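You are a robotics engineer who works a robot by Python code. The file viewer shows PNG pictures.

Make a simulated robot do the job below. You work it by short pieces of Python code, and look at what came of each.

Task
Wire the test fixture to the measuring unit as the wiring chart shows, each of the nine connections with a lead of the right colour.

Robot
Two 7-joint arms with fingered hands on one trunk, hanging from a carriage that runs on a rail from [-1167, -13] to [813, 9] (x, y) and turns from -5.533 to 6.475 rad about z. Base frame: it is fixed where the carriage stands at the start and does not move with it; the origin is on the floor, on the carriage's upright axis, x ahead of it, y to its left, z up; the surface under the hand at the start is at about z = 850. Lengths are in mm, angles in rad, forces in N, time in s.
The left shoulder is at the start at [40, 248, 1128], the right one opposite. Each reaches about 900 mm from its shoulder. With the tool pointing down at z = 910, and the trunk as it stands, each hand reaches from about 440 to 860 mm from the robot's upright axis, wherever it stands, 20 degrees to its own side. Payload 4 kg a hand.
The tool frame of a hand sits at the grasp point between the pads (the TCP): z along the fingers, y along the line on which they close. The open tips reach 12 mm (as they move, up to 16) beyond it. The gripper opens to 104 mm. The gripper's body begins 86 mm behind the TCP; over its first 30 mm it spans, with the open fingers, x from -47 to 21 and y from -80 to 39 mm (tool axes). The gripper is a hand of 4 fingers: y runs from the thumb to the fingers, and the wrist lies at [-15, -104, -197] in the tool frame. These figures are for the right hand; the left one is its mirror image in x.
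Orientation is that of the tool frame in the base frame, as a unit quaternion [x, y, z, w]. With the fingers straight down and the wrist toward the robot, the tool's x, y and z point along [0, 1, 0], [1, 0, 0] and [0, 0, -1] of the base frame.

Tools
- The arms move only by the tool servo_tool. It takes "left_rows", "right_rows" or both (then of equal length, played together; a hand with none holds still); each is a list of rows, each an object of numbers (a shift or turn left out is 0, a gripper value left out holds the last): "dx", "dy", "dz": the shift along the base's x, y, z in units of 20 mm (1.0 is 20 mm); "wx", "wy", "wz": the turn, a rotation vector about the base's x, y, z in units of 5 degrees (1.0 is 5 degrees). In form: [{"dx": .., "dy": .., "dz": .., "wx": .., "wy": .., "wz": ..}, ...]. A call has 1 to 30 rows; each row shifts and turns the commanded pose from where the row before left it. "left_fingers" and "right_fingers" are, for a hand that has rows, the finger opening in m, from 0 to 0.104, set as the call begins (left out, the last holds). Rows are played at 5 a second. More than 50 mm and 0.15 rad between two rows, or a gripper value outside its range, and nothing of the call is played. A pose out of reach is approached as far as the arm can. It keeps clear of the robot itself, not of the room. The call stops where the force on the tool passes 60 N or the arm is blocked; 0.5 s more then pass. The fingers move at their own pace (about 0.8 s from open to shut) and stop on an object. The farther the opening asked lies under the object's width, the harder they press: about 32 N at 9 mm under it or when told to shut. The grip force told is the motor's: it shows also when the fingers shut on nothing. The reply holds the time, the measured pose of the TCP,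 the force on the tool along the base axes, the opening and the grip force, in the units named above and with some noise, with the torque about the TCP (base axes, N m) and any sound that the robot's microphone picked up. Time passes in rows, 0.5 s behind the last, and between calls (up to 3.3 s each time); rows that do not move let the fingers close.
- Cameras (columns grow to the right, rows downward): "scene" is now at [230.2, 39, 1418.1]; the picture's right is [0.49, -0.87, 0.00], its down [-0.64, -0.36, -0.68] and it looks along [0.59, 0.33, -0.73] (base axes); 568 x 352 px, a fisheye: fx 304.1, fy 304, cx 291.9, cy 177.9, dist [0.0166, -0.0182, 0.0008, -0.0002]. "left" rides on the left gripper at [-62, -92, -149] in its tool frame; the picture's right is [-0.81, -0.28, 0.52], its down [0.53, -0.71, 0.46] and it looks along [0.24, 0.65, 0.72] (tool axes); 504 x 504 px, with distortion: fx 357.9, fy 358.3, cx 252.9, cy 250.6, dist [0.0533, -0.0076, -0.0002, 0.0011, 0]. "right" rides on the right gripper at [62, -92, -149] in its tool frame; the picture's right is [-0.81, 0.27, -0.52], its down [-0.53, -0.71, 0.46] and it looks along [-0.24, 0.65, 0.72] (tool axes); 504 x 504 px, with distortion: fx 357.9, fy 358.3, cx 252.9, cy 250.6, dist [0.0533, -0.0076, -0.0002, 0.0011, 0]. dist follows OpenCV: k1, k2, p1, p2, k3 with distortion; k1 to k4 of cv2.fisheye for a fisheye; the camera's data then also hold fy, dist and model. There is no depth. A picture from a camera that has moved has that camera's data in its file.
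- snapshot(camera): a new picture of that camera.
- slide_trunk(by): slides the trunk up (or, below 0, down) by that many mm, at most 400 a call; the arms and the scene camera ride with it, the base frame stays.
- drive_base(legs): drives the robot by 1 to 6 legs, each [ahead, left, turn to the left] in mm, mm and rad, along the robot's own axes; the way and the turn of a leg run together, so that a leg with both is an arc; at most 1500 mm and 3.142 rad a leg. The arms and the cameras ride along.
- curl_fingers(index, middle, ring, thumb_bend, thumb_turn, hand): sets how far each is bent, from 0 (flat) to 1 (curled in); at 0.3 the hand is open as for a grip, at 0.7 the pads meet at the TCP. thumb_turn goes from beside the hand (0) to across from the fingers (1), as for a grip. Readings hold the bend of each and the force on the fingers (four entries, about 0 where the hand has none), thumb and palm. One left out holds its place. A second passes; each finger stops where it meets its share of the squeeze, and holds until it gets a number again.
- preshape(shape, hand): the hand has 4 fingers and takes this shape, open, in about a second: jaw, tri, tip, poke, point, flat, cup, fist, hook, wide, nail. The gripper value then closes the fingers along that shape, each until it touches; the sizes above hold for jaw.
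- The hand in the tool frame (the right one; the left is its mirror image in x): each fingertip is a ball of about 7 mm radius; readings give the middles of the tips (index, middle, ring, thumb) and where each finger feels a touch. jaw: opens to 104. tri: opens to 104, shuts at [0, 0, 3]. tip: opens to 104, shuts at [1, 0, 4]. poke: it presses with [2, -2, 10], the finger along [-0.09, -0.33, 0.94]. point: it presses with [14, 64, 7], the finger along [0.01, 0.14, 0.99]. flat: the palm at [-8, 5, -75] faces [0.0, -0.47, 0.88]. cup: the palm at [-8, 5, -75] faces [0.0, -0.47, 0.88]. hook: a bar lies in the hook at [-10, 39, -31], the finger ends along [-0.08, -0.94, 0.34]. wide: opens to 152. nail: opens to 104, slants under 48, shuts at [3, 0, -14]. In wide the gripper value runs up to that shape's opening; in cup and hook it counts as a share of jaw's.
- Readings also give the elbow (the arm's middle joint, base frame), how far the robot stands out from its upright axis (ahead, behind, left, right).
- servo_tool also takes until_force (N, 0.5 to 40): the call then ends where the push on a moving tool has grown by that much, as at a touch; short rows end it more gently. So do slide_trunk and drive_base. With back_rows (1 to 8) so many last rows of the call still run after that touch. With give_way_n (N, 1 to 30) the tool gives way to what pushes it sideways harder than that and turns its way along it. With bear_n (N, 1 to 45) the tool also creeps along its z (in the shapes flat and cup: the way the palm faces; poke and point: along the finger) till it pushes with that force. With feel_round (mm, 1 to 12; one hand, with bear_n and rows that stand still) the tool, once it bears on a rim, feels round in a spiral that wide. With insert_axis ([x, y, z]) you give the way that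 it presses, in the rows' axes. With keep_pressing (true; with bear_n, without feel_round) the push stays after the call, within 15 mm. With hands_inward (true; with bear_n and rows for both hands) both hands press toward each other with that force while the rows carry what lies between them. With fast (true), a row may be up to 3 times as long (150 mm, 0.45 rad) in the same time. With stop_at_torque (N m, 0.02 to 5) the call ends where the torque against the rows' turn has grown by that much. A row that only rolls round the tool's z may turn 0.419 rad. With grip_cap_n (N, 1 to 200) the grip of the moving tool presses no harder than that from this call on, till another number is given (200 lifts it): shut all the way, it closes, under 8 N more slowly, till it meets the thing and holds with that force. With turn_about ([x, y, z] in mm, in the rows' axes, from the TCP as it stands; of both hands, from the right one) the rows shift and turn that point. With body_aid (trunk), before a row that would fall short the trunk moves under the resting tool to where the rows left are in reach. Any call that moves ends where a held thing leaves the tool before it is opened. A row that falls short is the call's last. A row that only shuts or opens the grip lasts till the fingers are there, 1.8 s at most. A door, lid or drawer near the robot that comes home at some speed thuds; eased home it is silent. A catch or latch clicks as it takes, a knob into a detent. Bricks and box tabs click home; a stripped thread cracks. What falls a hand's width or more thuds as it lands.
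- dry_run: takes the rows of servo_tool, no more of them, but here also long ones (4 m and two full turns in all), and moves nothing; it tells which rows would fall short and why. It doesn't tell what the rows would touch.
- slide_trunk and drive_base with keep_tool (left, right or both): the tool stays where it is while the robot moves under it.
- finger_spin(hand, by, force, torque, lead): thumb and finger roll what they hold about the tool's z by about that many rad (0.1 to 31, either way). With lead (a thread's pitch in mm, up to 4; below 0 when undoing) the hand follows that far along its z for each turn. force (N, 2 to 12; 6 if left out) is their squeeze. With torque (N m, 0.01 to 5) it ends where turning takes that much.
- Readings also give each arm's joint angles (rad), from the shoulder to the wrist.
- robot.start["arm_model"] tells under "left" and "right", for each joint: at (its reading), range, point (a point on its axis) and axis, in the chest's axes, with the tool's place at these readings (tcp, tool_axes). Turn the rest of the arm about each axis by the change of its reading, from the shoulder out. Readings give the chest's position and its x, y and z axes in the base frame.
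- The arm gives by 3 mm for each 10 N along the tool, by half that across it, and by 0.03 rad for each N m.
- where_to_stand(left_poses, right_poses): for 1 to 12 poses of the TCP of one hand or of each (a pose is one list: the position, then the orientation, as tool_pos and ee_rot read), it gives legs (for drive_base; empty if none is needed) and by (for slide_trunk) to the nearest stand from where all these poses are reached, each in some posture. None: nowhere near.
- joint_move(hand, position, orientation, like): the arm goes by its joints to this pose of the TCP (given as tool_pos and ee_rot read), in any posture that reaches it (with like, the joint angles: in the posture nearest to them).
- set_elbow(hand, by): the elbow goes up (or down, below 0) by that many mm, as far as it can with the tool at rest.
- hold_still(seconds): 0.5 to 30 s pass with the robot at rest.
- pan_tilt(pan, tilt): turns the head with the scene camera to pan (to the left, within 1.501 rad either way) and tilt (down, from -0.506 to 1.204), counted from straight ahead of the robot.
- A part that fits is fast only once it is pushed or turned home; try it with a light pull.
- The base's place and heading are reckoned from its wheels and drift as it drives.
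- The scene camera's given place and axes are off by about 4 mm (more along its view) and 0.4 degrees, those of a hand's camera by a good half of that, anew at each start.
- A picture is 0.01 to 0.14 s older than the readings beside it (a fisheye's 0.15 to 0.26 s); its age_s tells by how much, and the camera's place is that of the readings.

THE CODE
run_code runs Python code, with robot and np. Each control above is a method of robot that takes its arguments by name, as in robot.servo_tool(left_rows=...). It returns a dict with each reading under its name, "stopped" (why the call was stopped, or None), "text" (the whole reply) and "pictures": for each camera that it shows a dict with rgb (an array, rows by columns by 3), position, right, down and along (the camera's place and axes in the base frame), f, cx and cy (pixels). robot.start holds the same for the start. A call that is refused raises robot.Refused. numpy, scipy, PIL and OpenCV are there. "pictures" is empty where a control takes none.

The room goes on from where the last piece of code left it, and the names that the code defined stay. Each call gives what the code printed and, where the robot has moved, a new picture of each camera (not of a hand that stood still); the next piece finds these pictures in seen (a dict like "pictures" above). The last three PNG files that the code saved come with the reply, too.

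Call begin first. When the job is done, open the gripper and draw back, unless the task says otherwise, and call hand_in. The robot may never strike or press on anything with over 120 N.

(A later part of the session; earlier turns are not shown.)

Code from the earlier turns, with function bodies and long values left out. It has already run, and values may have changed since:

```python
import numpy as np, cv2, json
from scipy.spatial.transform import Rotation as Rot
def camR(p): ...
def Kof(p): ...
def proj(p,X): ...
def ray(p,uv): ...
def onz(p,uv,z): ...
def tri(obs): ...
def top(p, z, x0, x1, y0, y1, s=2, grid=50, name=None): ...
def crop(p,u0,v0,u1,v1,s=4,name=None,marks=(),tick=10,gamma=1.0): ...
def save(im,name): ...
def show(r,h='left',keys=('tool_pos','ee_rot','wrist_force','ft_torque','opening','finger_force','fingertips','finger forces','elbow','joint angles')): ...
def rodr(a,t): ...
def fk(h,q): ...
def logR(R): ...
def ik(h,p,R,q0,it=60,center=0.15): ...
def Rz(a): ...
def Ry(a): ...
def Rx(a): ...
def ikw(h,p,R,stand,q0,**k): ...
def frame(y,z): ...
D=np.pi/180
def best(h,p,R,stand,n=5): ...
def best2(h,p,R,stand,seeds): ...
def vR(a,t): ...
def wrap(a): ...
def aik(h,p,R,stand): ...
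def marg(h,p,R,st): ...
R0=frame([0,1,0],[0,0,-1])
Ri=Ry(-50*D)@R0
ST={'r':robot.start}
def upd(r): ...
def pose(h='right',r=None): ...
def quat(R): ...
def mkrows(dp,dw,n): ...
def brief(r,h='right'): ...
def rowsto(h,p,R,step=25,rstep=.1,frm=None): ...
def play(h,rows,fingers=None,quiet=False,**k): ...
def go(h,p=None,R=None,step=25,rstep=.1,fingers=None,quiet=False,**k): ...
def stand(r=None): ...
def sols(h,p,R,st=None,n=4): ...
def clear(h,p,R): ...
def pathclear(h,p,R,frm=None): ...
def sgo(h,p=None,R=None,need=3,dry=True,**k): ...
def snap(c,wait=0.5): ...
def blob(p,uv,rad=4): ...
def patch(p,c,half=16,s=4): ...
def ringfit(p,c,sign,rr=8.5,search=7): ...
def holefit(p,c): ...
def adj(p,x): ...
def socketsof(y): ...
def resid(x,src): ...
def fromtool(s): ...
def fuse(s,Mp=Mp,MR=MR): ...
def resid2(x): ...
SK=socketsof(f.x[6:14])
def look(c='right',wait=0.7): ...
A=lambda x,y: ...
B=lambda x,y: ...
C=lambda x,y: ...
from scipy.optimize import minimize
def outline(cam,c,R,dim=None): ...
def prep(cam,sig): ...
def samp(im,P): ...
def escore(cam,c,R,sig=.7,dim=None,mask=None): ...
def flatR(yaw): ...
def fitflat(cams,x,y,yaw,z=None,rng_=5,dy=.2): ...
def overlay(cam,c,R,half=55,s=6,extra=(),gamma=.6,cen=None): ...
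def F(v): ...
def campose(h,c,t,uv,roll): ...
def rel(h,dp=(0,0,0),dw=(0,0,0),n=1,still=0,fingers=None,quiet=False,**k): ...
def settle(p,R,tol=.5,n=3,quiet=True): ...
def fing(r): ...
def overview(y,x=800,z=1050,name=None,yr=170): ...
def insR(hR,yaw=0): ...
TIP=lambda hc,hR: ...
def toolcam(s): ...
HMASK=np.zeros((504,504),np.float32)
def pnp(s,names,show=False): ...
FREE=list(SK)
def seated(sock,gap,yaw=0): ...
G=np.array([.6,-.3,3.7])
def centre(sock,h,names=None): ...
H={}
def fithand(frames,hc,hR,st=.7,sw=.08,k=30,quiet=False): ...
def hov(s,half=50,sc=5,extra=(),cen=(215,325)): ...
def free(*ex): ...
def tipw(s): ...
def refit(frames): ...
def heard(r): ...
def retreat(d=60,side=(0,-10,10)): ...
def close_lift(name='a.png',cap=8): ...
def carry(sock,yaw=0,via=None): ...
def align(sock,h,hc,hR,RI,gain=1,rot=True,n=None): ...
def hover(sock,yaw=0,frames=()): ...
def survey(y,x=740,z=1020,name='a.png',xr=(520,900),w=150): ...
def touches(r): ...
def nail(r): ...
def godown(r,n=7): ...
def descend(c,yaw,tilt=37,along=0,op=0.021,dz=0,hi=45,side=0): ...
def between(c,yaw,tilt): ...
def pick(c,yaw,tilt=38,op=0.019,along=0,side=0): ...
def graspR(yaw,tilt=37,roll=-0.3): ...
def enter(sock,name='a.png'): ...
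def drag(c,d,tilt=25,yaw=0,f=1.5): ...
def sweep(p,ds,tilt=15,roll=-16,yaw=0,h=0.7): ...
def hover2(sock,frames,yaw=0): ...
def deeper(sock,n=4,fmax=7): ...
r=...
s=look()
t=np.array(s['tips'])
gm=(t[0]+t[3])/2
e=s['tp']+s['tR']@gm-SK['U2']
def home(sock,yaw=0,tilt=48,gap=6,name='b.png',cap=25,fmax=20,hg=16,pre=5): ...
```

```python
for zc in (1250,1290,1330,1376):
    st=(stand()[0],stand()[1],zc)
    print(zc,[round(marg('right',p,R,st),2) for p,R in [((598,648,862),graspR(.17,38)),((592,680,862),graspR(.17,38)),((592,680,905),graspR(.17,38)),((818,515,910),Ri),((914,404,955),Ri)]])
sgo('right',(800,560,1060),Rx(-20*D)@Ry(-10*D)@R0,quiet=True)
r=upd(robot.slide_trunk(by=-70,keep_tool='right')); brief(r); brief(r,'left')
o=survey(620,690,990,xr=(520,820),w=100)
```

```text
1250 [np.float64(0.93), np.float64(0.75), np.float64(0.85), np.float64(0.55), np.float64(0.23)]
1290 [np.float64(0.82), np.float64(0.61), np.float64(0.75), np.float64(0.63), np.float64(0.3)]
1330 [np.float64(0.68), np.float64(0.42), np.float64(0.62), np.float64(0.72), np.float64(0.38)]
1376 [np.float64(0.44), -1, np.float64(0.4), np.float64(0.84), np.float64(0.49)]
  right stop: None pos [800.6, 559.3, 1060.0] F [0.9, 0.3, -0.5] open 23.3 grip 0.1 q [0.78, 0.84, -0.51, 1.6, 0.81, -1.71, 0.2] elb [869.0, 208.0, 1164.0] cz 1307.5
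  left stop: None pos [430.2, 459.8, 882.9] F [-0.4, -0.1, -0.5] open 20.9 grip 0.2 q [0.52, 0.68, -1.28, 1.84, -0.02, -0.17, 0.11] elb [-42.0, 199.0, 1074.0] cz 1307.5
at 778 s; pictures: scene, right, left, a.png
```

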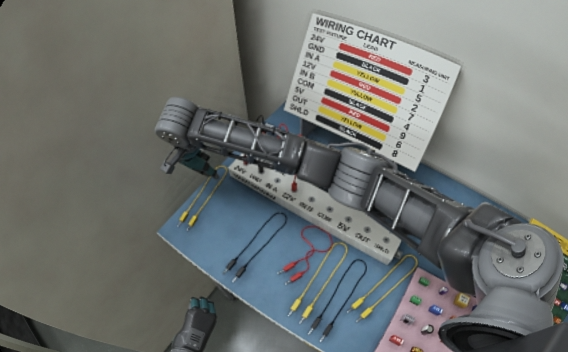

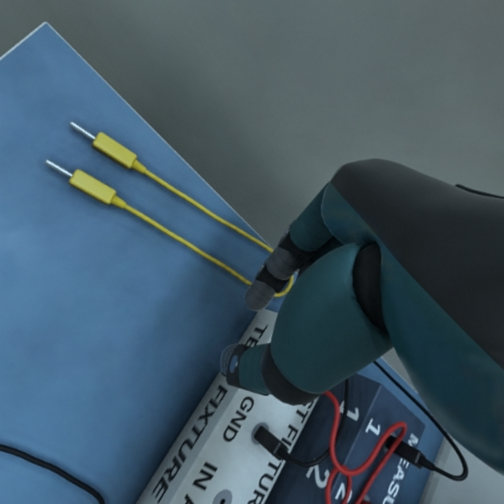

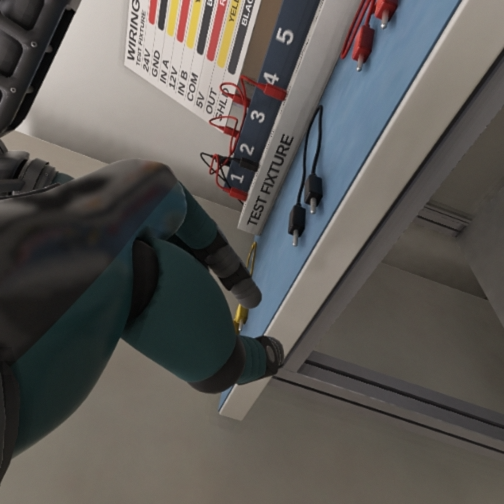

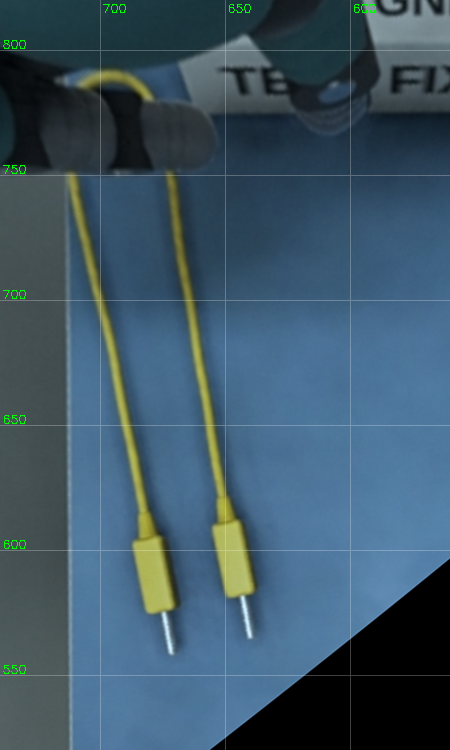

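```python
sgo('left',pose('left')[0]+[-30,0,80],None,quiet=True)
def close_lift(name='a.png',cap=8):
    r=rel('right',n=7,fingers=0.0,grip_cap_n=cap,quiet=True); fing(r)
    r=rel('right',(0,0,10),n=2,still=2,quiet=True)
    if r['right_finger_force']<4.8: r=rel('right',n=3,fingers=0.0,grip_cap_n=11,quiet=True)
    fing(r)
    a1=look(); H['hc0']=H['hc'].copy(); H['hR0']=H['hR'].copy(); refit([a1])
    t=np.array(a1['tips']); print('  grip point in plug frame',np.round(H['hR'].T@((t[0]+t[3])/2-H['hc']),1))
    H['im1']=hov(a1,60,5,cen=(235,320))
    save(np.hstack([H['im0'],H['im1']]),name)
c,yw,sc=fitflat([o],596,647,.17); print(c,yw,sc)
sgo('right',(630,640,950),Ry(20*D)@R0,quiet=True)
pick(c,yw,39); close_lift()
```

```text
[596.55133408 646.59894586 856.5       ] 0.216805851043988 7.561026408311099
target [598.9 647.1 861.7] at [599.6, 645.7, 861.8]
   open 17.3 grip 0.0 [0.2, 0.0, 0.0, 0.1, 1.2, 0.1] [0.2, 16.2, 4.1] [0.1, -18.0, 3.7] F [0.28, -0.13, 1.36] right_touch: [-, -, -, [-6.2, -20.3, 12.1]]
  refit [ 0.9 -1.4  0. ] 0.01
  hc [-1.5 -0.2  5.4]
   open 5.9 grip 4.0 [3.5, 0.1, 0.0, 0.0, 4.3, 0.0] [1.1, 11.2, 5.0] [0.4, -11.9, 2.9] F [0.19, -0.25, 1.15] right_touch: [[0.0, 6.2, 4.3], -, -, [0.2, -7.1, 4.9]]
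   open 4.5 grip 5.2 [4.9, 0.0, 0.0, 0.1, 4.9, 0.0] [1.0, 9.9, 4.7] [0.9, -12.1, 3.2] F [-0.15, 0.19, -0.31] right_touch: [[-0.2, 6.0, 4.1], -, -, [1.6, -6.4, 3.8]]
  inhand shift [ 0.28 -0.33 -0.15] turn deg (roll,pitch,yaw) [ 0.8 -1.  -0.9] tip [24.51 -1.25 25.62] was [23.85 -1.4  26.16] score 6.5
  grip point in plug frame [ 0.9 -0.4  2.4]
at 795 s; pictures: scene, right, left, a.png
```

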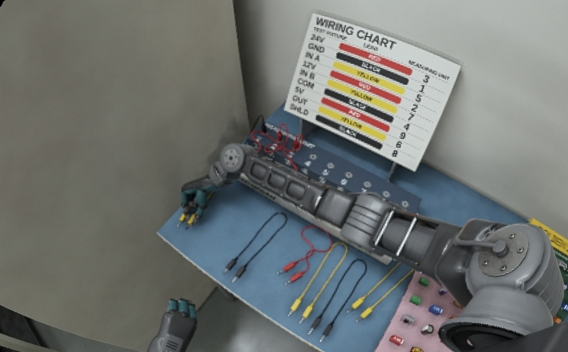

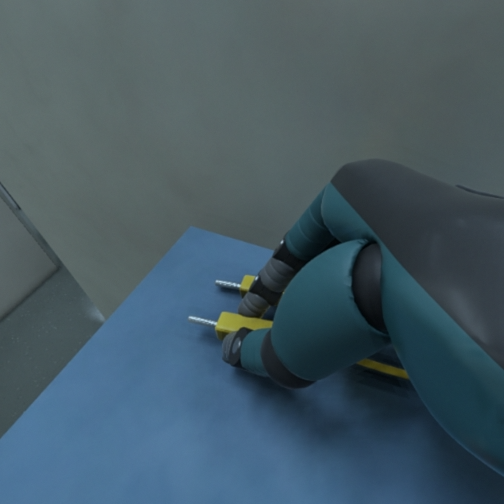

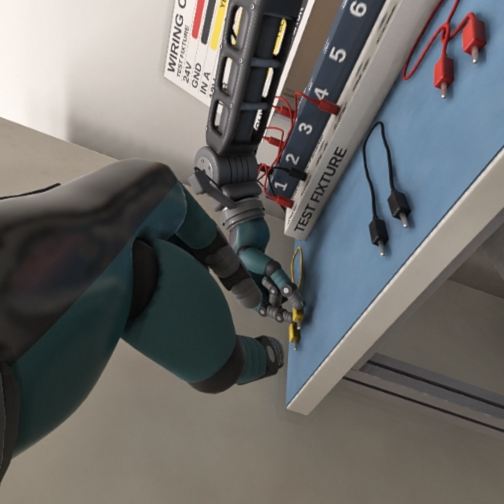

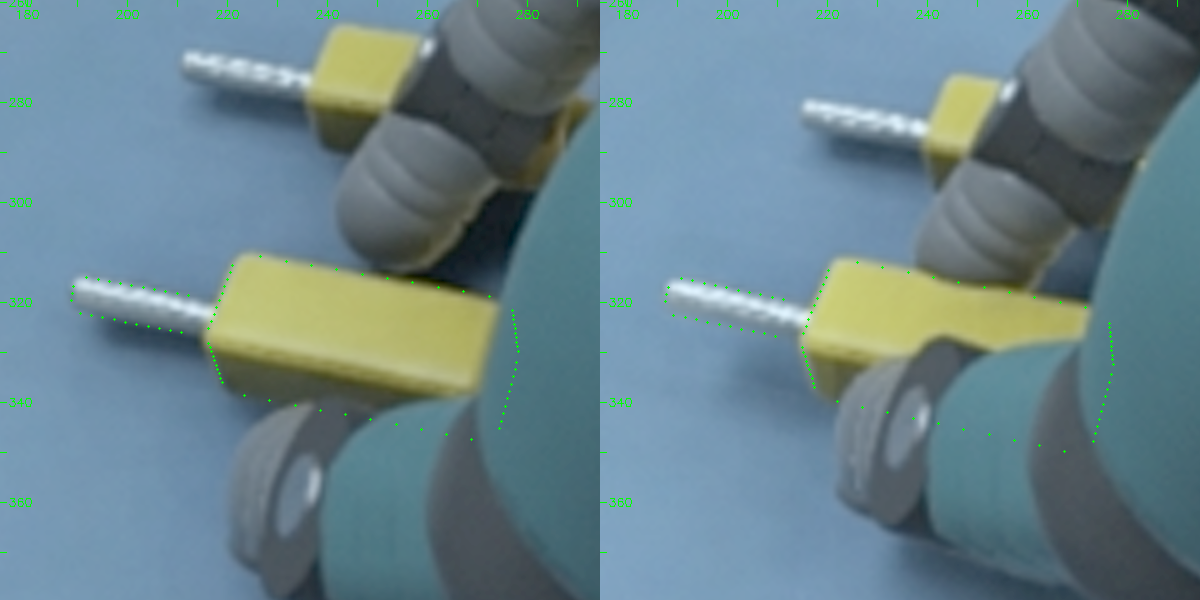

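```python
def enter(sock,name='a.png',yaw=0):
    e=H['e']; rel('right',(-e[0]*.8,-e[1]*.8,1-e[2]),quiet=True)
    ok=False; L=[]; tot=0; F=[0,0,0]
    for i in range(12):
        w=1.2*D if (i>=4 and F[2]>2 and tot<4*D and F[1]>-.3) else 0; tot+=w
        r=rel('right',(0,0,-1.5),Rz(yaw)[:,0]*w,still=3,quiet=True,turn_about=(pose()[1]@G).tolist())
        F=r['right_mean force']; L.append(F)
        if (i<2 and F[2]>1.4) or (i==2 and F[2]>2.) or F[2]>5.5 or np.hypot(F[0],F[1])>3: ok=i>=7; break
        if i>=8: ok=True; break
    print('  Fz',[f[2] for f in L],'Fy',[f[1] for f in L]); fing(r)
    s,_=pnp(look(),free(sock)); t=np.array(s['tips']); print('  grip pt',np.round(s['tp']+s['tR']@((t[0]+t[3])/2)-SK[sock],1),'ok' if ok else 'EARLY')
    save(np.hstack(H['ims'][1:]+[overlay(s,*seated(sock,7,yaw),half=50,s=5,cen=(215,325))]),name)
    return ok
a2=carry('F3',via=[(660,600,940),(760,525,990)]); hover('F3'); ok=enter('F3')
```

```text
right stop: None pos [762.8, 524.8, 992.3] F [-0.1, -0.4, -0.7] open 5.7 grip 4.8 q [0.5, 0.82, -0.82, 1.97, -0.14, -1.67, 0.37] elb [854.0, 161.0, 1108.0] cz 1307.3
   open 5.7 grip 5.5 [5.0, 0.1, 0.0, 0.0, 4.8, 0.0] [0.6, 11.4, 4.0] [0.9, -12.1, 3.2] F [0.02, -0.11, 0.08] right_touch: [[1.5, 5.6, 4.1], -, -, [0.8, -5.7, 3.5]]
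  inhand shift [0.84 0.85 0.71] turn deg (roll,pitch,yaw) [0.5 3.9 6.1] tip [22.95 -3.22 28.25] was [23.85 -0.65 26.16] score 6.4
   open 7.3 grip 5.5 [5.1, 0.0, 0.0, 0.0, 5.2, 0.0] [0.6, 11.4, 4.0] [-0.3, -12.5, 3.0] F [-0.05, -0.11, -0.08] right_touch: [[2.0, 6.3, 4.2], -, -, [1.7, -5.9, 3.3]]
  inhand shift [0.77 0.   0.29] turn deg (roll,pitch,yaw) [-0.8 -2.5 -1.1] tip [25.6  -0.21 25.39] was [23.85 -0.85 26.16] score 6.5
  tip-socket [-3.43  3.35 18.33] turn [-7.  -6.8 -0.5] ['F3']
  tip-socket [-0.57  0.85  6.5 ] turn [0. 0. 0.] []
  at [0.18 1.04 3.53] []
  Fz [0.38, 2.23] Fy [0.21, 0.21]
   open 5.6 grip 11.2 [10.7, 0.1, 0.1, 0.1, 10.5, 0.1] [0.8, 10.5, 3.7] [-0.1, -11.2, 3.3] F [0.24, 0.21, 2.23] right_touch: [[0.8, 6.2, 3.9], -, -, [0.1, -6.5, 3.0]]
  grip pt [-2.3 -0.7 32. ] EARLY
at 814 s; pictures: scene, right, a.png
```

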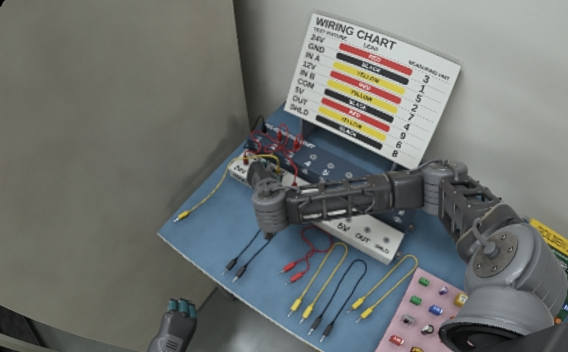

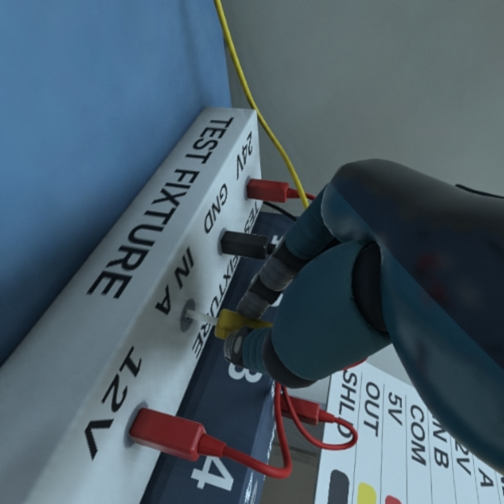

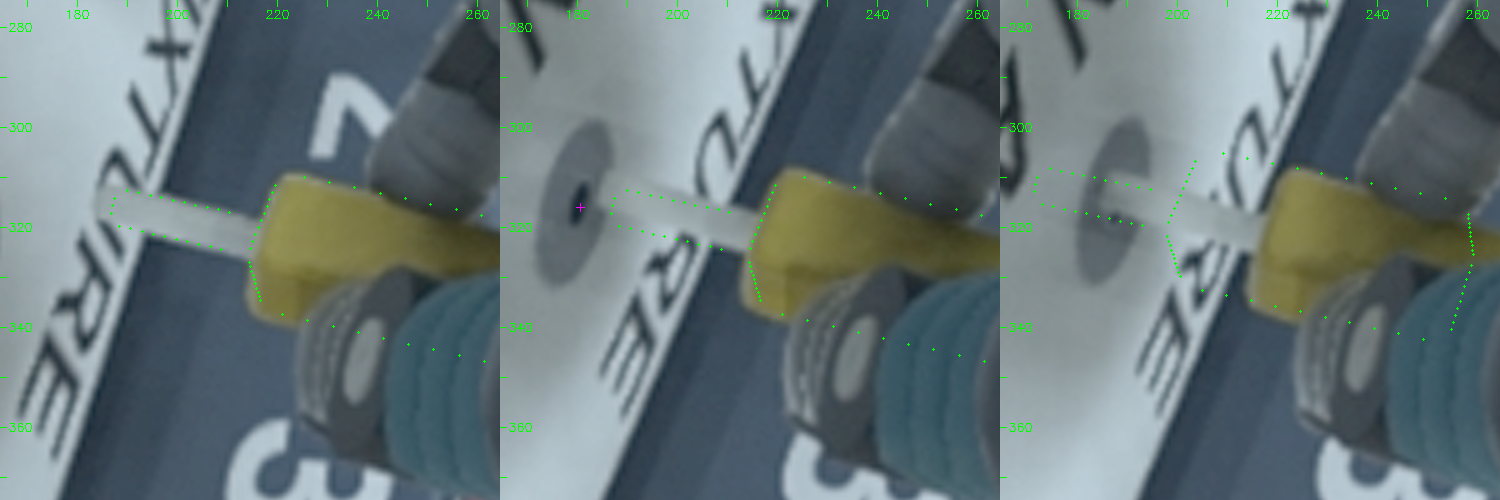

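```python
sT=look(); r=rel('right',(0,0,6),n=2,still=2,fingers=0.0,grip_cap_n=8,quiet=True); fing(r); sA=look()
r=rel('right',(0,0,22),n=2,still=2,quiet=True); sB=look()
save(np.hstack([crop(s,170,295,240,345,9,gamma=.8,marks=[proj(s,SK['F3'])]) for s in (sT,sA,sB)]),'a.png')
```

```text
open 8.6 grip 3.3 [3.8, 0.0, 0.0, 0.1, 3.7, 0.0] [0.8, 10.5, 3.7] [1.0, -12.4, 3.6] F [-0.54, 0.42, -0.28] right_touch: [[1.2, 4.9, 3.6], -, -, [0.6, -8.2, 3.3]]
at 818 s; pictures: scene, right, a.png
```

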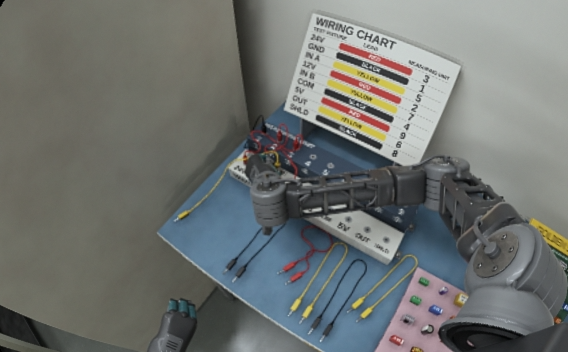

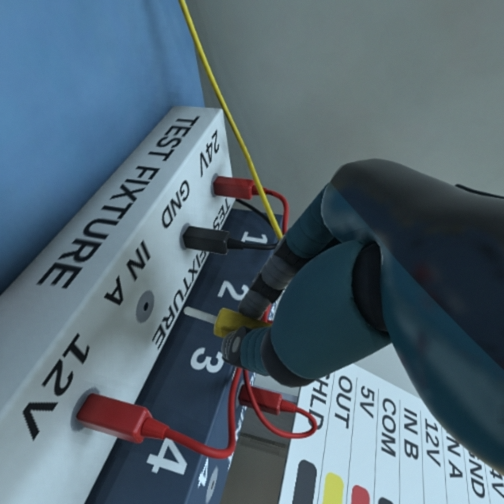

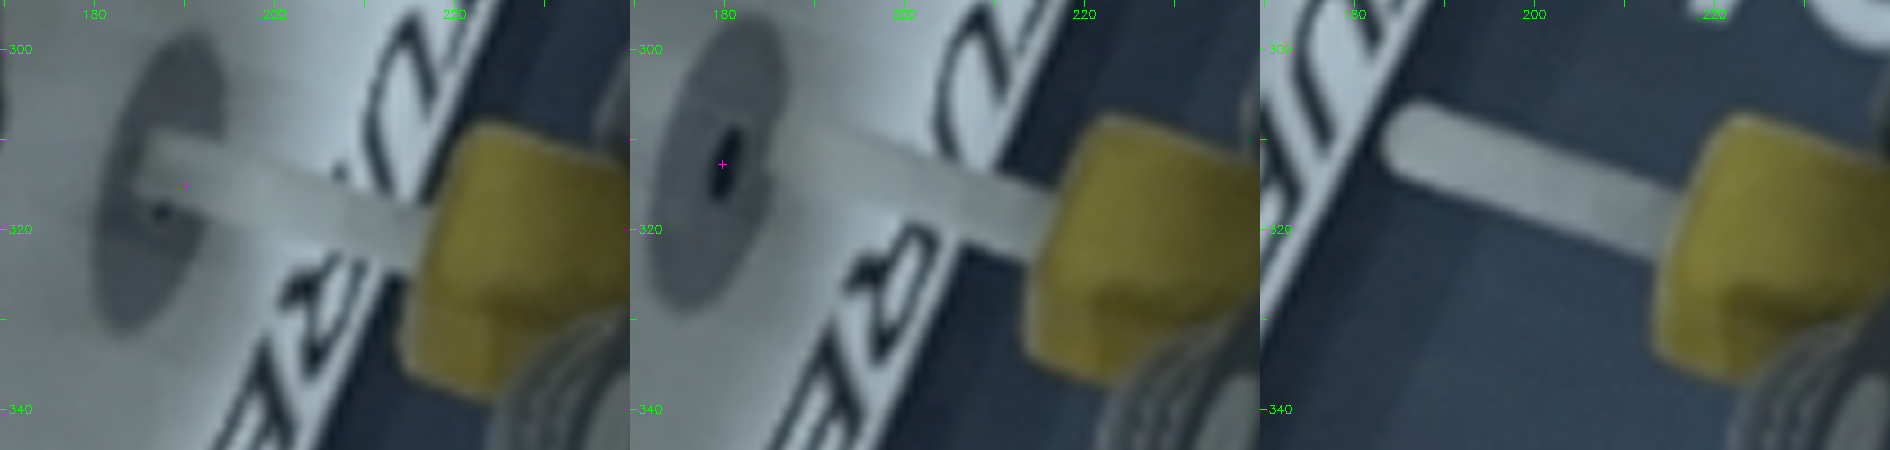

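```python
r=rel('right',n=3,fingers=0.0,grip_cap_n=12,quiet=True); fing(r)
print('touch offset',np.round(onz(sT,(185.6,312.6),890.9)-onz(sT,(187.3,315),890.9),1), proj(sT,SK['F3']))
def fithand(frames,hc,hR,st=.6,sw=.08,sp=.1,k=30,quiet=False):
    cams=[toolcam(s) for s in frames]; t=np.array(frames[-1]['tips']); Gm=(t[0]+t[3])/2
    def P(v):
        Rr=Rot.from_rotvec(v[3:]/30).as_matrix(); return Gm+Rr@(hc-Gm)+v[:3],Rr@hR
    def F(v,sig):
        c,R=P(v); w=hR.T@v[3:]/30
        return -k*np.mean([escore(cm,c,R,sig,None,HMASK) for cm in cams])+.5*(v[:3]@v[:3]/st**2+(w[0]/.1)**2+(w[1]/sp)**2+(w[2]/sw)**2)
    S=[np.r_[0,y,0,(hR[:,2]*e+hR[:,1]*f)*30] for y in (-1,1) for e in np.arange(-.2,.21,.04) for f in np.arange(-.28,.15,.07)]
    sc=[F(v,1.) for v in S]; best=None
    for i in np.argsort(sc)[:4]:
        v=S[i]
        for sig in (1.,.7,.7):
            o=minimize(F,v,args=(sig,),method='Nelder-Mead',options=dict(initial_simplex=v+np.vstack([np.zeros(6),np.eye(6)*sig*.7]),xatol=.03,fatol=1e-2)); v=o.x
        if best is None or o.fun<best.fun: best=o
    c,R=P(best.x)
    if not quiet: print('  inhand shift',np.round(best.x[:3],2),'turn deg (roll,pitch,yaw)',np.round(hR.T@best.x[3:]/30/D,1),'tip',np.round(TIP(c,R),2),'was',np.round(TIP(hc,hR),2),'score %.1f'%(-best.fun/k))
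    return c,R
sB2=look()
refit([sT]); print(np.round(tipw(sT)-SK['F3'],1)); i0=hov(sT,40,7)
refit([sB2]); print(np.round(tipw(sT)-SK['F3'],1))
save(np.hstack([i0,hov(sB2,40,7)]),'a.png')
```

```text
open 7.3 grip 5.6 [5.5, 0.0, 0.1, 0.1, 5.4, 0.0] [1.2, 9.8, 4.1] [1.0, -11.6, 2.4] F [-0.18, -0.14, -0.07] right_touch: [[0.5, 6.0, 4.3], -, -, [1.0, -6.3, 2.7]]
touch offset [-3.1 -0.6  0. ] [190.29169898 315.28434363]
  inhand shift [ 1.57 -0.15  0.5 ] turn deg (roll,pitch,yaw) [-1.1 -5.4 -2.3] tip [27.46  0.49 24.32] was [23.85 -0.65 26.16] score 5.9
[-1.9  0.1 -2.2]
  inhand shift [0.18 0.24 0.21] turn deg (roll,pitch,yaw) [  1.6 -16.7   4.7] tip [29.56 -3.63 18.76] was [23.85 -1.2  26.16] score 8.2
[-7.6 -4.  -0.6]
at 820 s; pictures: scene, a.png
```

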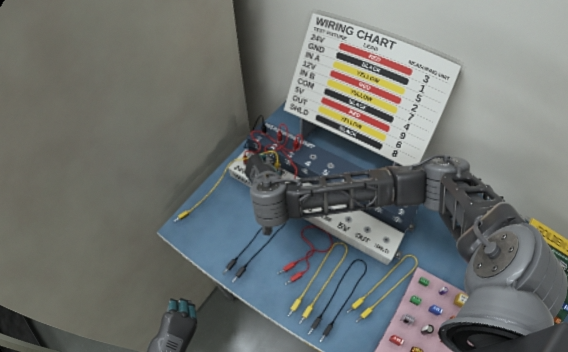

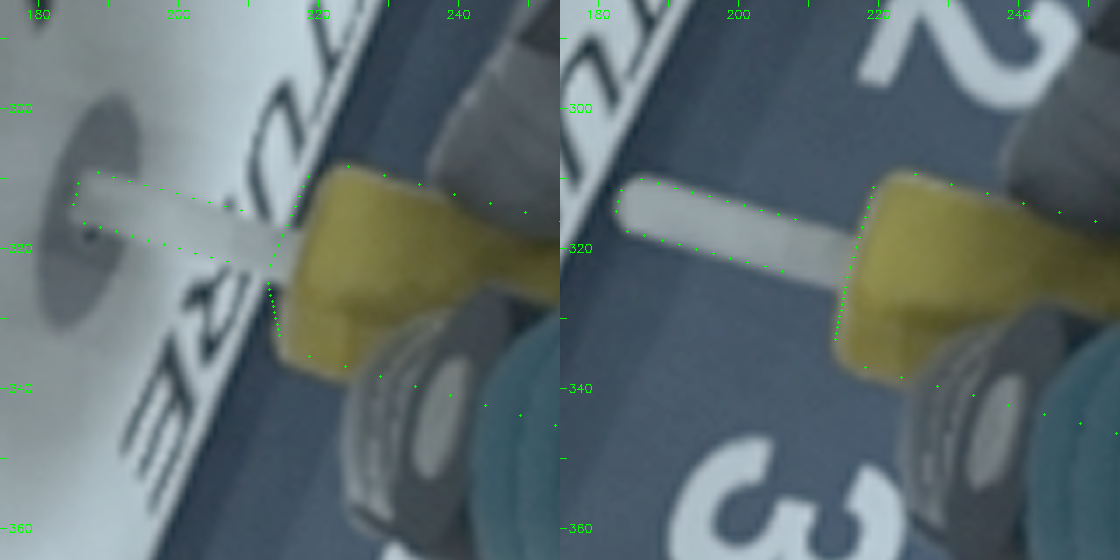

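```python
RI=Rx(2*D)@Ry((26-90)*D)@R0
p,R=pose(); rel('right',(0,0,0),Rot.from_matrix(RI@R.T).as_rotvec(),n=4,turn_about=(R@TIP(H['hc'],H['hR'])).tolist(),quiet=True)
f1=look(); refit([f1]); print('axis',np.round(f1['tR']@H['hR'][:,0],3))
align('F3',12,H['hc'],H['hR'],RI,rot=False); f2=look(); refit([f2]); print('axis',np.round(f2['tR']@H['hR'][:,0],3))
align('F3',3,H['hc'],H['hR'],RI,rot=False); f3=look(); print(np.round(tipw(f3)-SK['F3'],1))
save(np.hstack([hov(f,40,7,extra=[proj(f,SK['F3'])]) for f in (f1,f2,f3)]),'a.png')
```

```text
inhand shift [ 0.35 -0.01  0.08] turn deg (roll,pitch,yaw) [  0.4 -14.9   3.1] tip [29.28 -3.01 19.58] was [23.85 -1.2  26.16] score 7.7
axis [-0.028 -0.029 -0.999]
  tip-socket [-6.78 -3.73 26.89] turn [0. 0. 0.] ['F3']
  inhand shift [ 0.46 -0.31 -1.05] turn deg (roll,pitch,yaw) [  2.5 -15.3   0.9] tip [29.54 -2.03 18.3 ] was [23.85 -1.2  26.16] score 7.6
axis [-0.035  0.014 -0.999]
  tip-socket [-1.59  0.97 10.58] turn [0. 0. 0.] []
[ 1.2 -0.1  3.3]
at 826 s; pictures: scene, right, a.png
```

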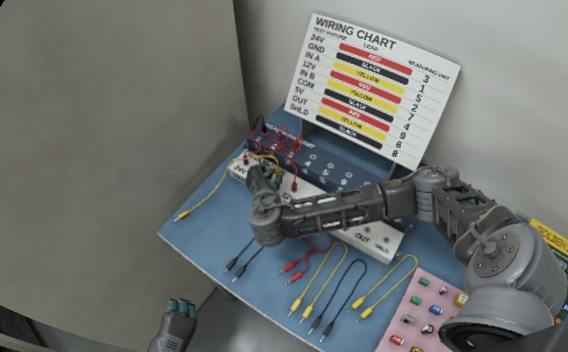

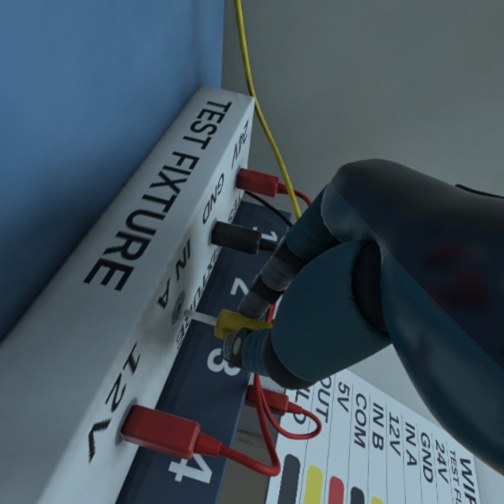

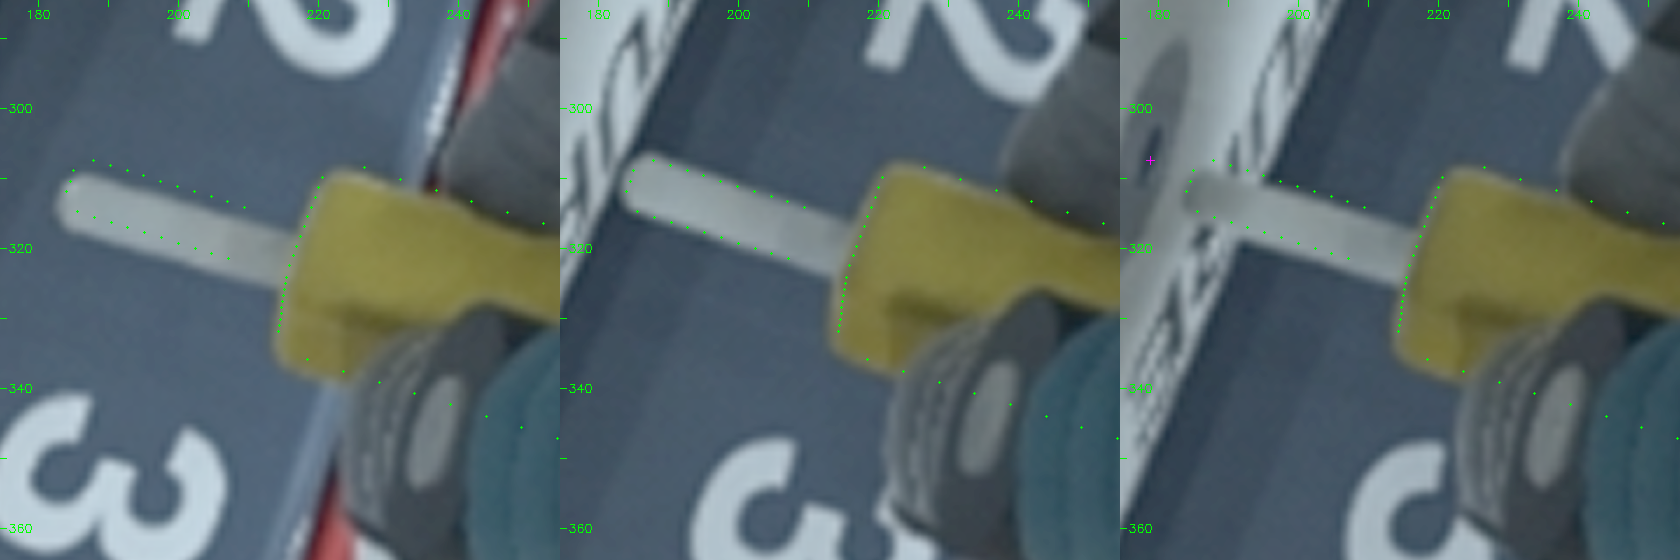

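```python
f4=look(); refit([f3,f4]); H['e']=(tipw(f3)+tipw(f4))/2-SK['F3']; print(np.round(H['e'],1))
H['ims']=[hov(f) for f in (f2,f3,f4)]
ok=enter('F3')
```

```text
inhand shift [0.48 0.33 0.33] turn deg (roll,pitch,yaw) [-0.1 -0.3 -4.8] tip [24.41  1.82 26.3 ] was [23.85 -1.2  26.16] score 6.7
[10.6  3.7  4.6]
  Fz [1.06, 3.15] Fy [0.21, 0.24]
   open 6.9 grip 11.6 [12.0, 0.0, 0.0, 0.0, 11.8, 0.1] [1.2, 9.8, 4.1] [-0.3, -11.2, 2.7] F [-0.14, 0.24, 3.15] right_touch: [[0.9, 6.3, 4.1], -, -, [0.0, -6.6, 3.1]]
  grip pt [-8.9 -1.2 30.7] EARLY
at 830 s; pictures: scene, right, a.png
```

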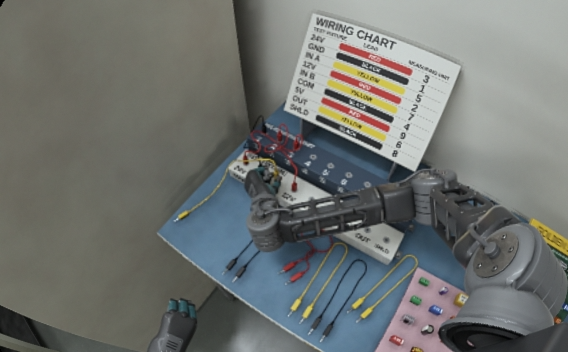

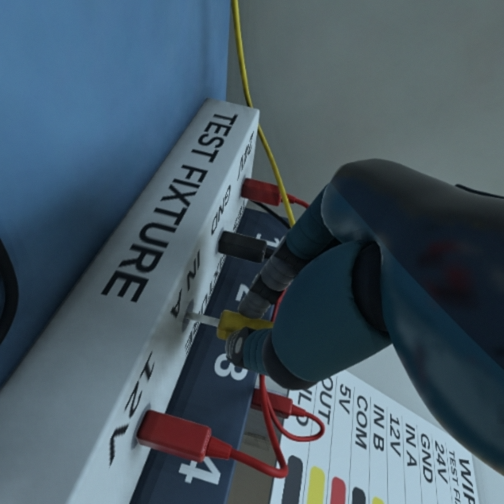

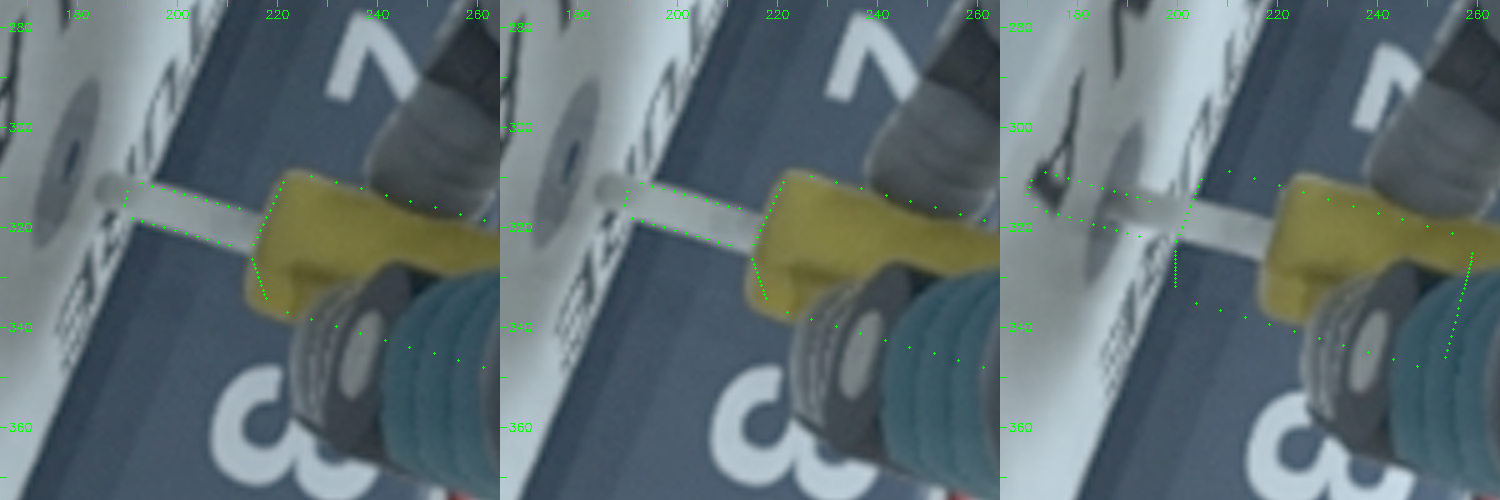

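```python
r=rel('right',(0,0,8),n=2,still=1,quiet=True)
r=rel('right',(8,2,20),n=3,still=2,quiet=True); fing(r)
f1=look(); refit([f1]); print('axis',np.round(f1['tR']@H['hR'][:,0],3))
align('F3',14,H['hc'],H['hR'],RI,rot=False); f2=look(); refit([f1,f2]); print('axis',np.round(f2['tR']@H['hR'][:,0],3))
align('F3',3,H['hc'],H['hR'],RI,rot=False); f3=look(); H['e']=tipw(f3)-SK['F3']; print(np.round(H['e'],1))
H['ims']=[hov(f,extra=[proj(f,SK['F3'])]) for f in (f1,f2,f3)]
save(np.hstack([hov(f,40,7,extra=[proj(f,SK['F3'])]) for f in (f1,f2,f3)]),'a.png')
```

```text
open 6.0 grip 4.9 [5.3, 0.1, 0.1, 0.1, 5.1, 0.0] [0.9, 10.7, 3.7] [2.3, -11.8, 2.9] F [-0.19, 0.25, 0.15] right_touch: [[0.6, 6.0, 4.0], -, -, [1.2, -6.8, 2.7]]
  inhand shift [-0.14 -0.45 -0.22] turn deg (roll,pitch,yaw) [  0.7 -15.9   3.4] tip [29.04 -3.34 18.63] was [23.85 -0.9  26.16] score 7.5
axis [-0.044 -0.032 -0.999]
  tip-socket [ 1.9  -1.97 26.1 ] turn [0. 0. 0.] ['F3']
  inhand shift [ 0.19 -0.05 -0.1 ] turn deg (roll,pitch,yaw) [  3.7 -14.7   2.3] tip [29.13 -2.31 19.49] was [23.85 -0.95 26.16] score 7.2
axis [-0.025 -0.006 -1.   ]
  tip-socket [-0.06  0.28 14.11] turn [0. 0. 0.] []
[-0.9  0.5  3.2]
at 838 s; pictures: scene, right, a.png
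```

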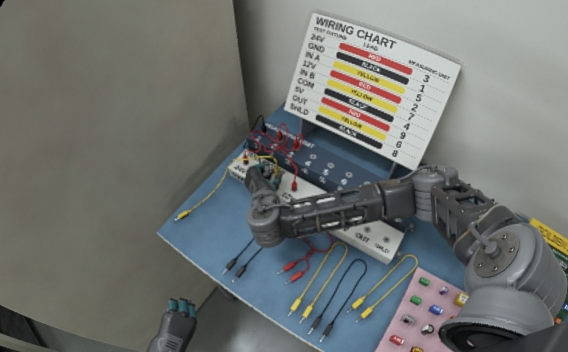

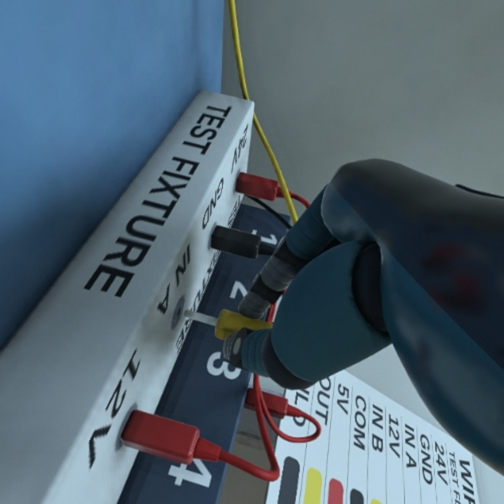

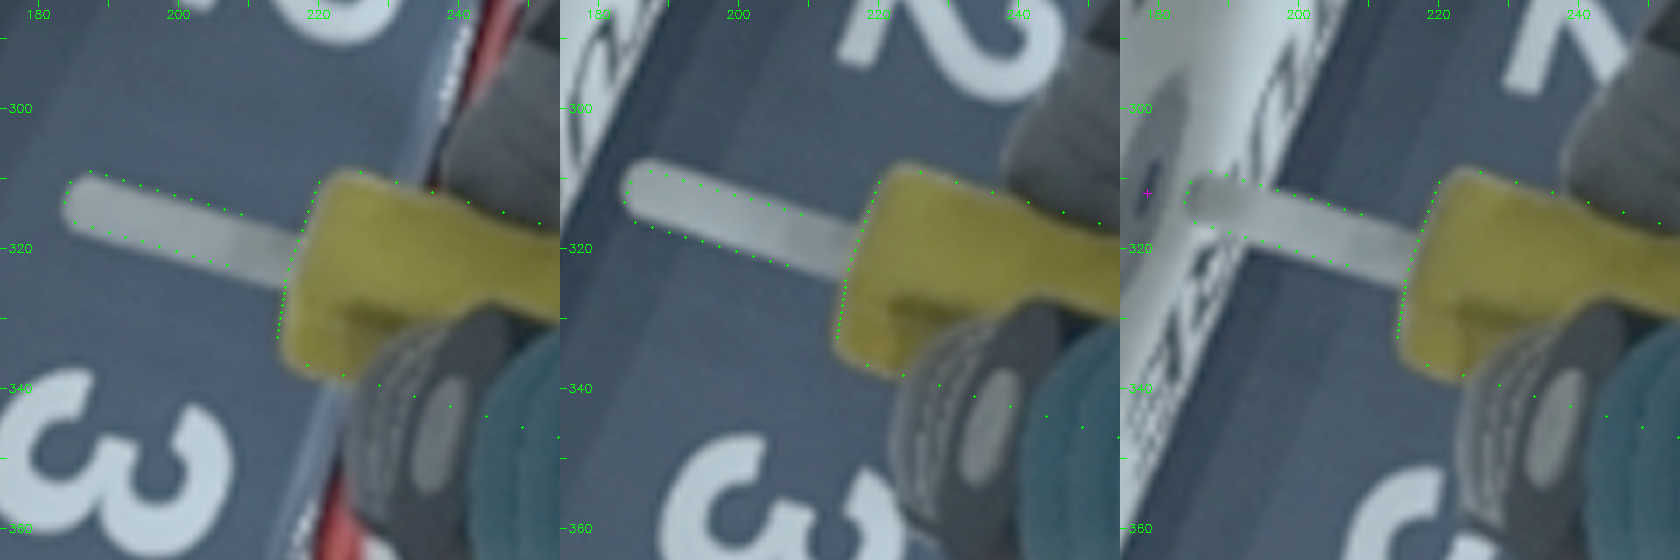

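```python
H['e']=H['e']*[.6,.6,1]
ok=enter('F3')
```

```text
Fz [-0.12, 0.17, -0.3, 0.27, 2.56, 3.82, 3.72, 5.34, 5.59] Fy [0.16, 0.15, -0.4, -0.25, 0.02, -0.6, -0.71, -1.72, -1.69]
   open 6.7 grip 12.4 [10.7, 0.0, 0.0, 0.0, 12.4, 0.0] [1.7, 10.0, 4.0] [1.3, -11.4, 3.3] F [-1.66, -1.69, 5.59] right_touch: [[1.1, 6.0, 3.1], -, -, [0.9, -5.8, 2.9]]
  grip pt [-3.5  1.2 19.1] ok
at 847 s; pictures: scene, right, a.png
```

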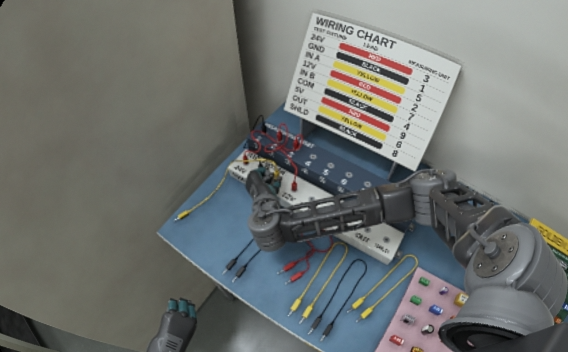

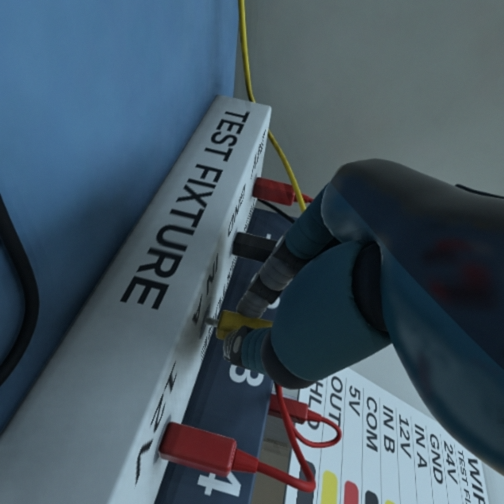

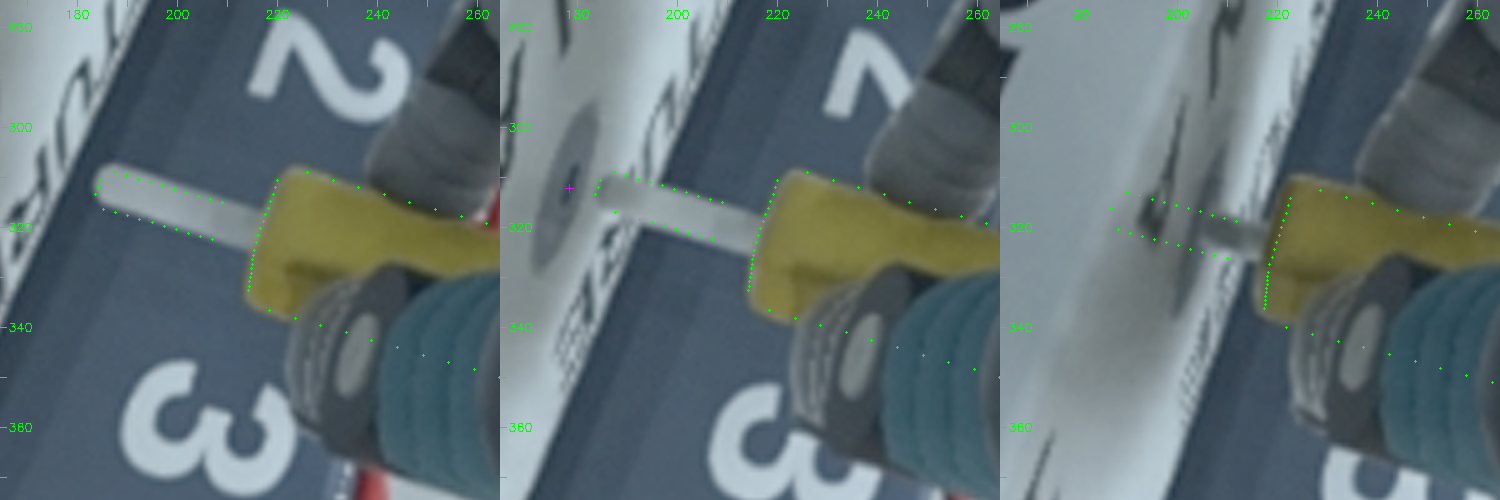

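```python
if home('F3',tilt=46,gap=6.5,pre=3):
    print(retreat(side=(0,0,15)))
    sgo('right',(750,540,1020),Ry(-28*D)@R0,quiet=True,until_force=6)
    o=survey(610,700,1010,xr=(520,860),w=120)
```

```text
centre by [ 3.  -0.9  1.3] [ 0.  20.2  1.2]
  grip point [ 2.1  0.9 21. ] []
   open 5.1 grip 25.1 [24.8, 0.1, 0.0, 0.1, 24.2, 0.0] [0.3, 9.9, 4.6] [-0.4, -9.8, 2.4] F [0.2, 0.52, 0.2] right_touch: [[0.8, 5.7, 4.1], -, -, [0.0, -5.5, 3.0]]
    2.5 [ 0.34 -0.38  3.4 ] dh 1.0 [0.3, 9.9, 4.6] [-1.2, -10.3, 1.4] 
    5.0 [-0.18 -1.64  7.24] dh 2.2 [0.3, 9.9, 4.6] [-2.2, -9.8, 1.9] 
    6.5 [-0.37 -1.8   8.78] dh 2.5 [0.3, 9.9, 4.6] [-2.7, -9.6, 2.4] 
    8.0 [ 0.76 -1.25  9.32] dh 1.9 [0.3, 9.9, 4.6] [-2.7, -9.6, 2.4] 
    9.5 [-0.34 -0.17  9.81] dh 1.1 [0.3, 9.9, 4.6] [-4.1, -10.0, 1.9] 
    11.0 [-0.79  0.78  8.55] dh 1.8 [0.3, 9.9, 4.6] [-3.9, -9.0, 1.4] 
    12.5 [-0.81 -0.14 10.5 ] dh 1.4 [0.3, 9.9, 4.6] [-5.3, -8.3, 2.4] 
    14.0 [-1.09  0.73 10.08] dh 1.1 [0.3, 9.9, 4.6] [-5.5, -8.7, 0.8] 
    15.5 [-1.    0.08 10.57] dh 1.6 [0.3, 9.9, 4.6] [-6.3, -7.5, 0.8] 
    17.0 [-1.19  1.88  8.68] dh 2.5 [0.3, 9.9, 4.6] [-5.9, -8.3, 1.2] heard: snap
    18.5 [-0.86 -0.37 11.28] dh 1.8 [0.3, 9.9, 4.6] [-7.0, -9.1, 1.1] 
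    20.0 [-0.58 -0.53 12.74] dh 2.4 [0.3, 9.9, 4.6] [-7.0, -9.1, 1.1] 
SNAP
True
at 881 s; pictures: scene, right, b.png, a.png
```

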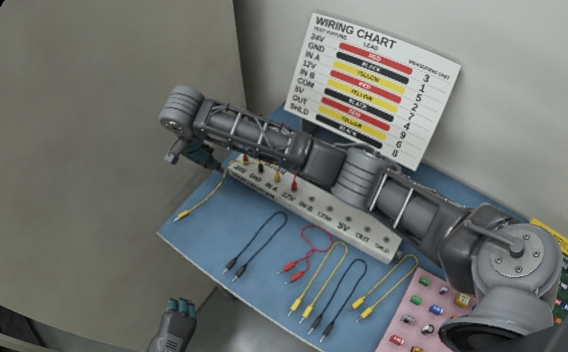

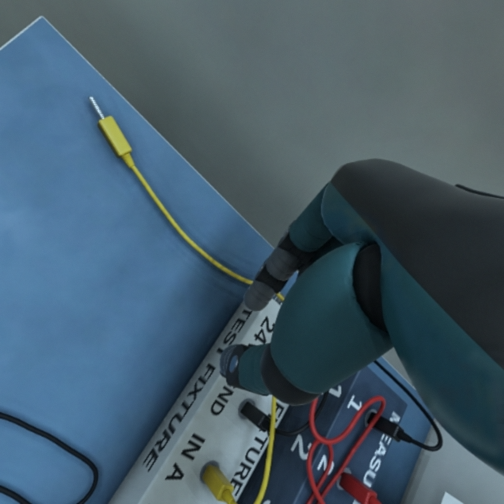

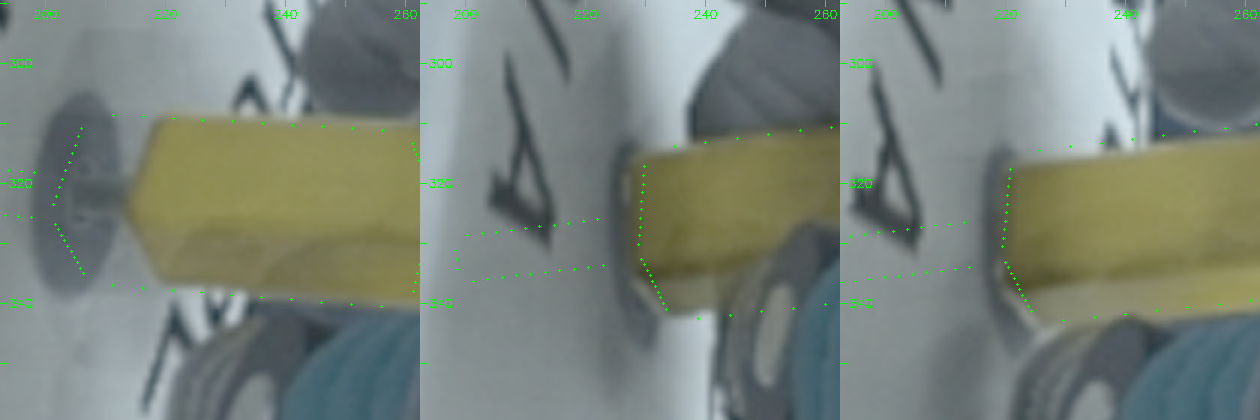

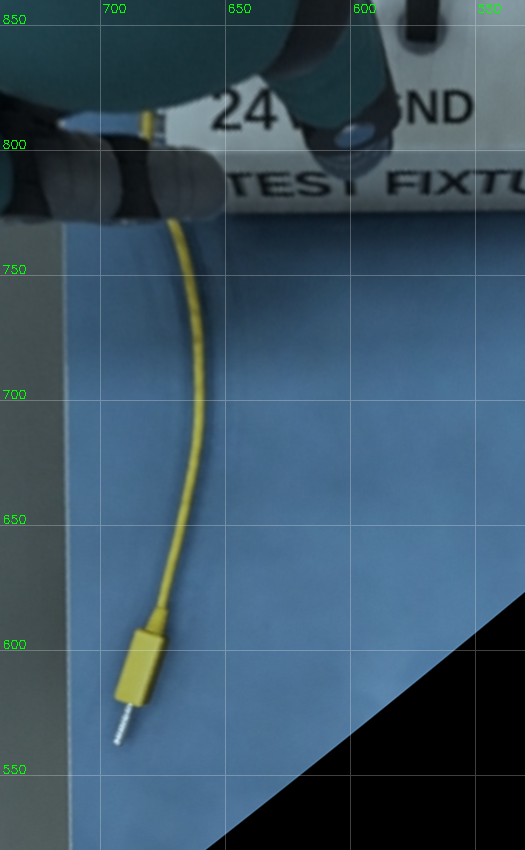

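```python
c,yw,sc=fitflat([o],593,684,-.3); print(c,yw,sc)
sgo('right',(870,540,1070),Rx(-20*D)@Ry(-8*D)@R0,quiet=True); o0=look()
b=look('left',0)
save(np.hstack([crop(o0,90,110,330,380,3,gamma=.7,tick=0),crop(b,220,90,355,225,6,gamma=.7,tick=0)]),'a.png')
```

```text
[593.26950691 682.8946747  856.5       ] -0.32907550555714427 7.283506130213723
at 884 s; pictures: scene, right, a.png
```

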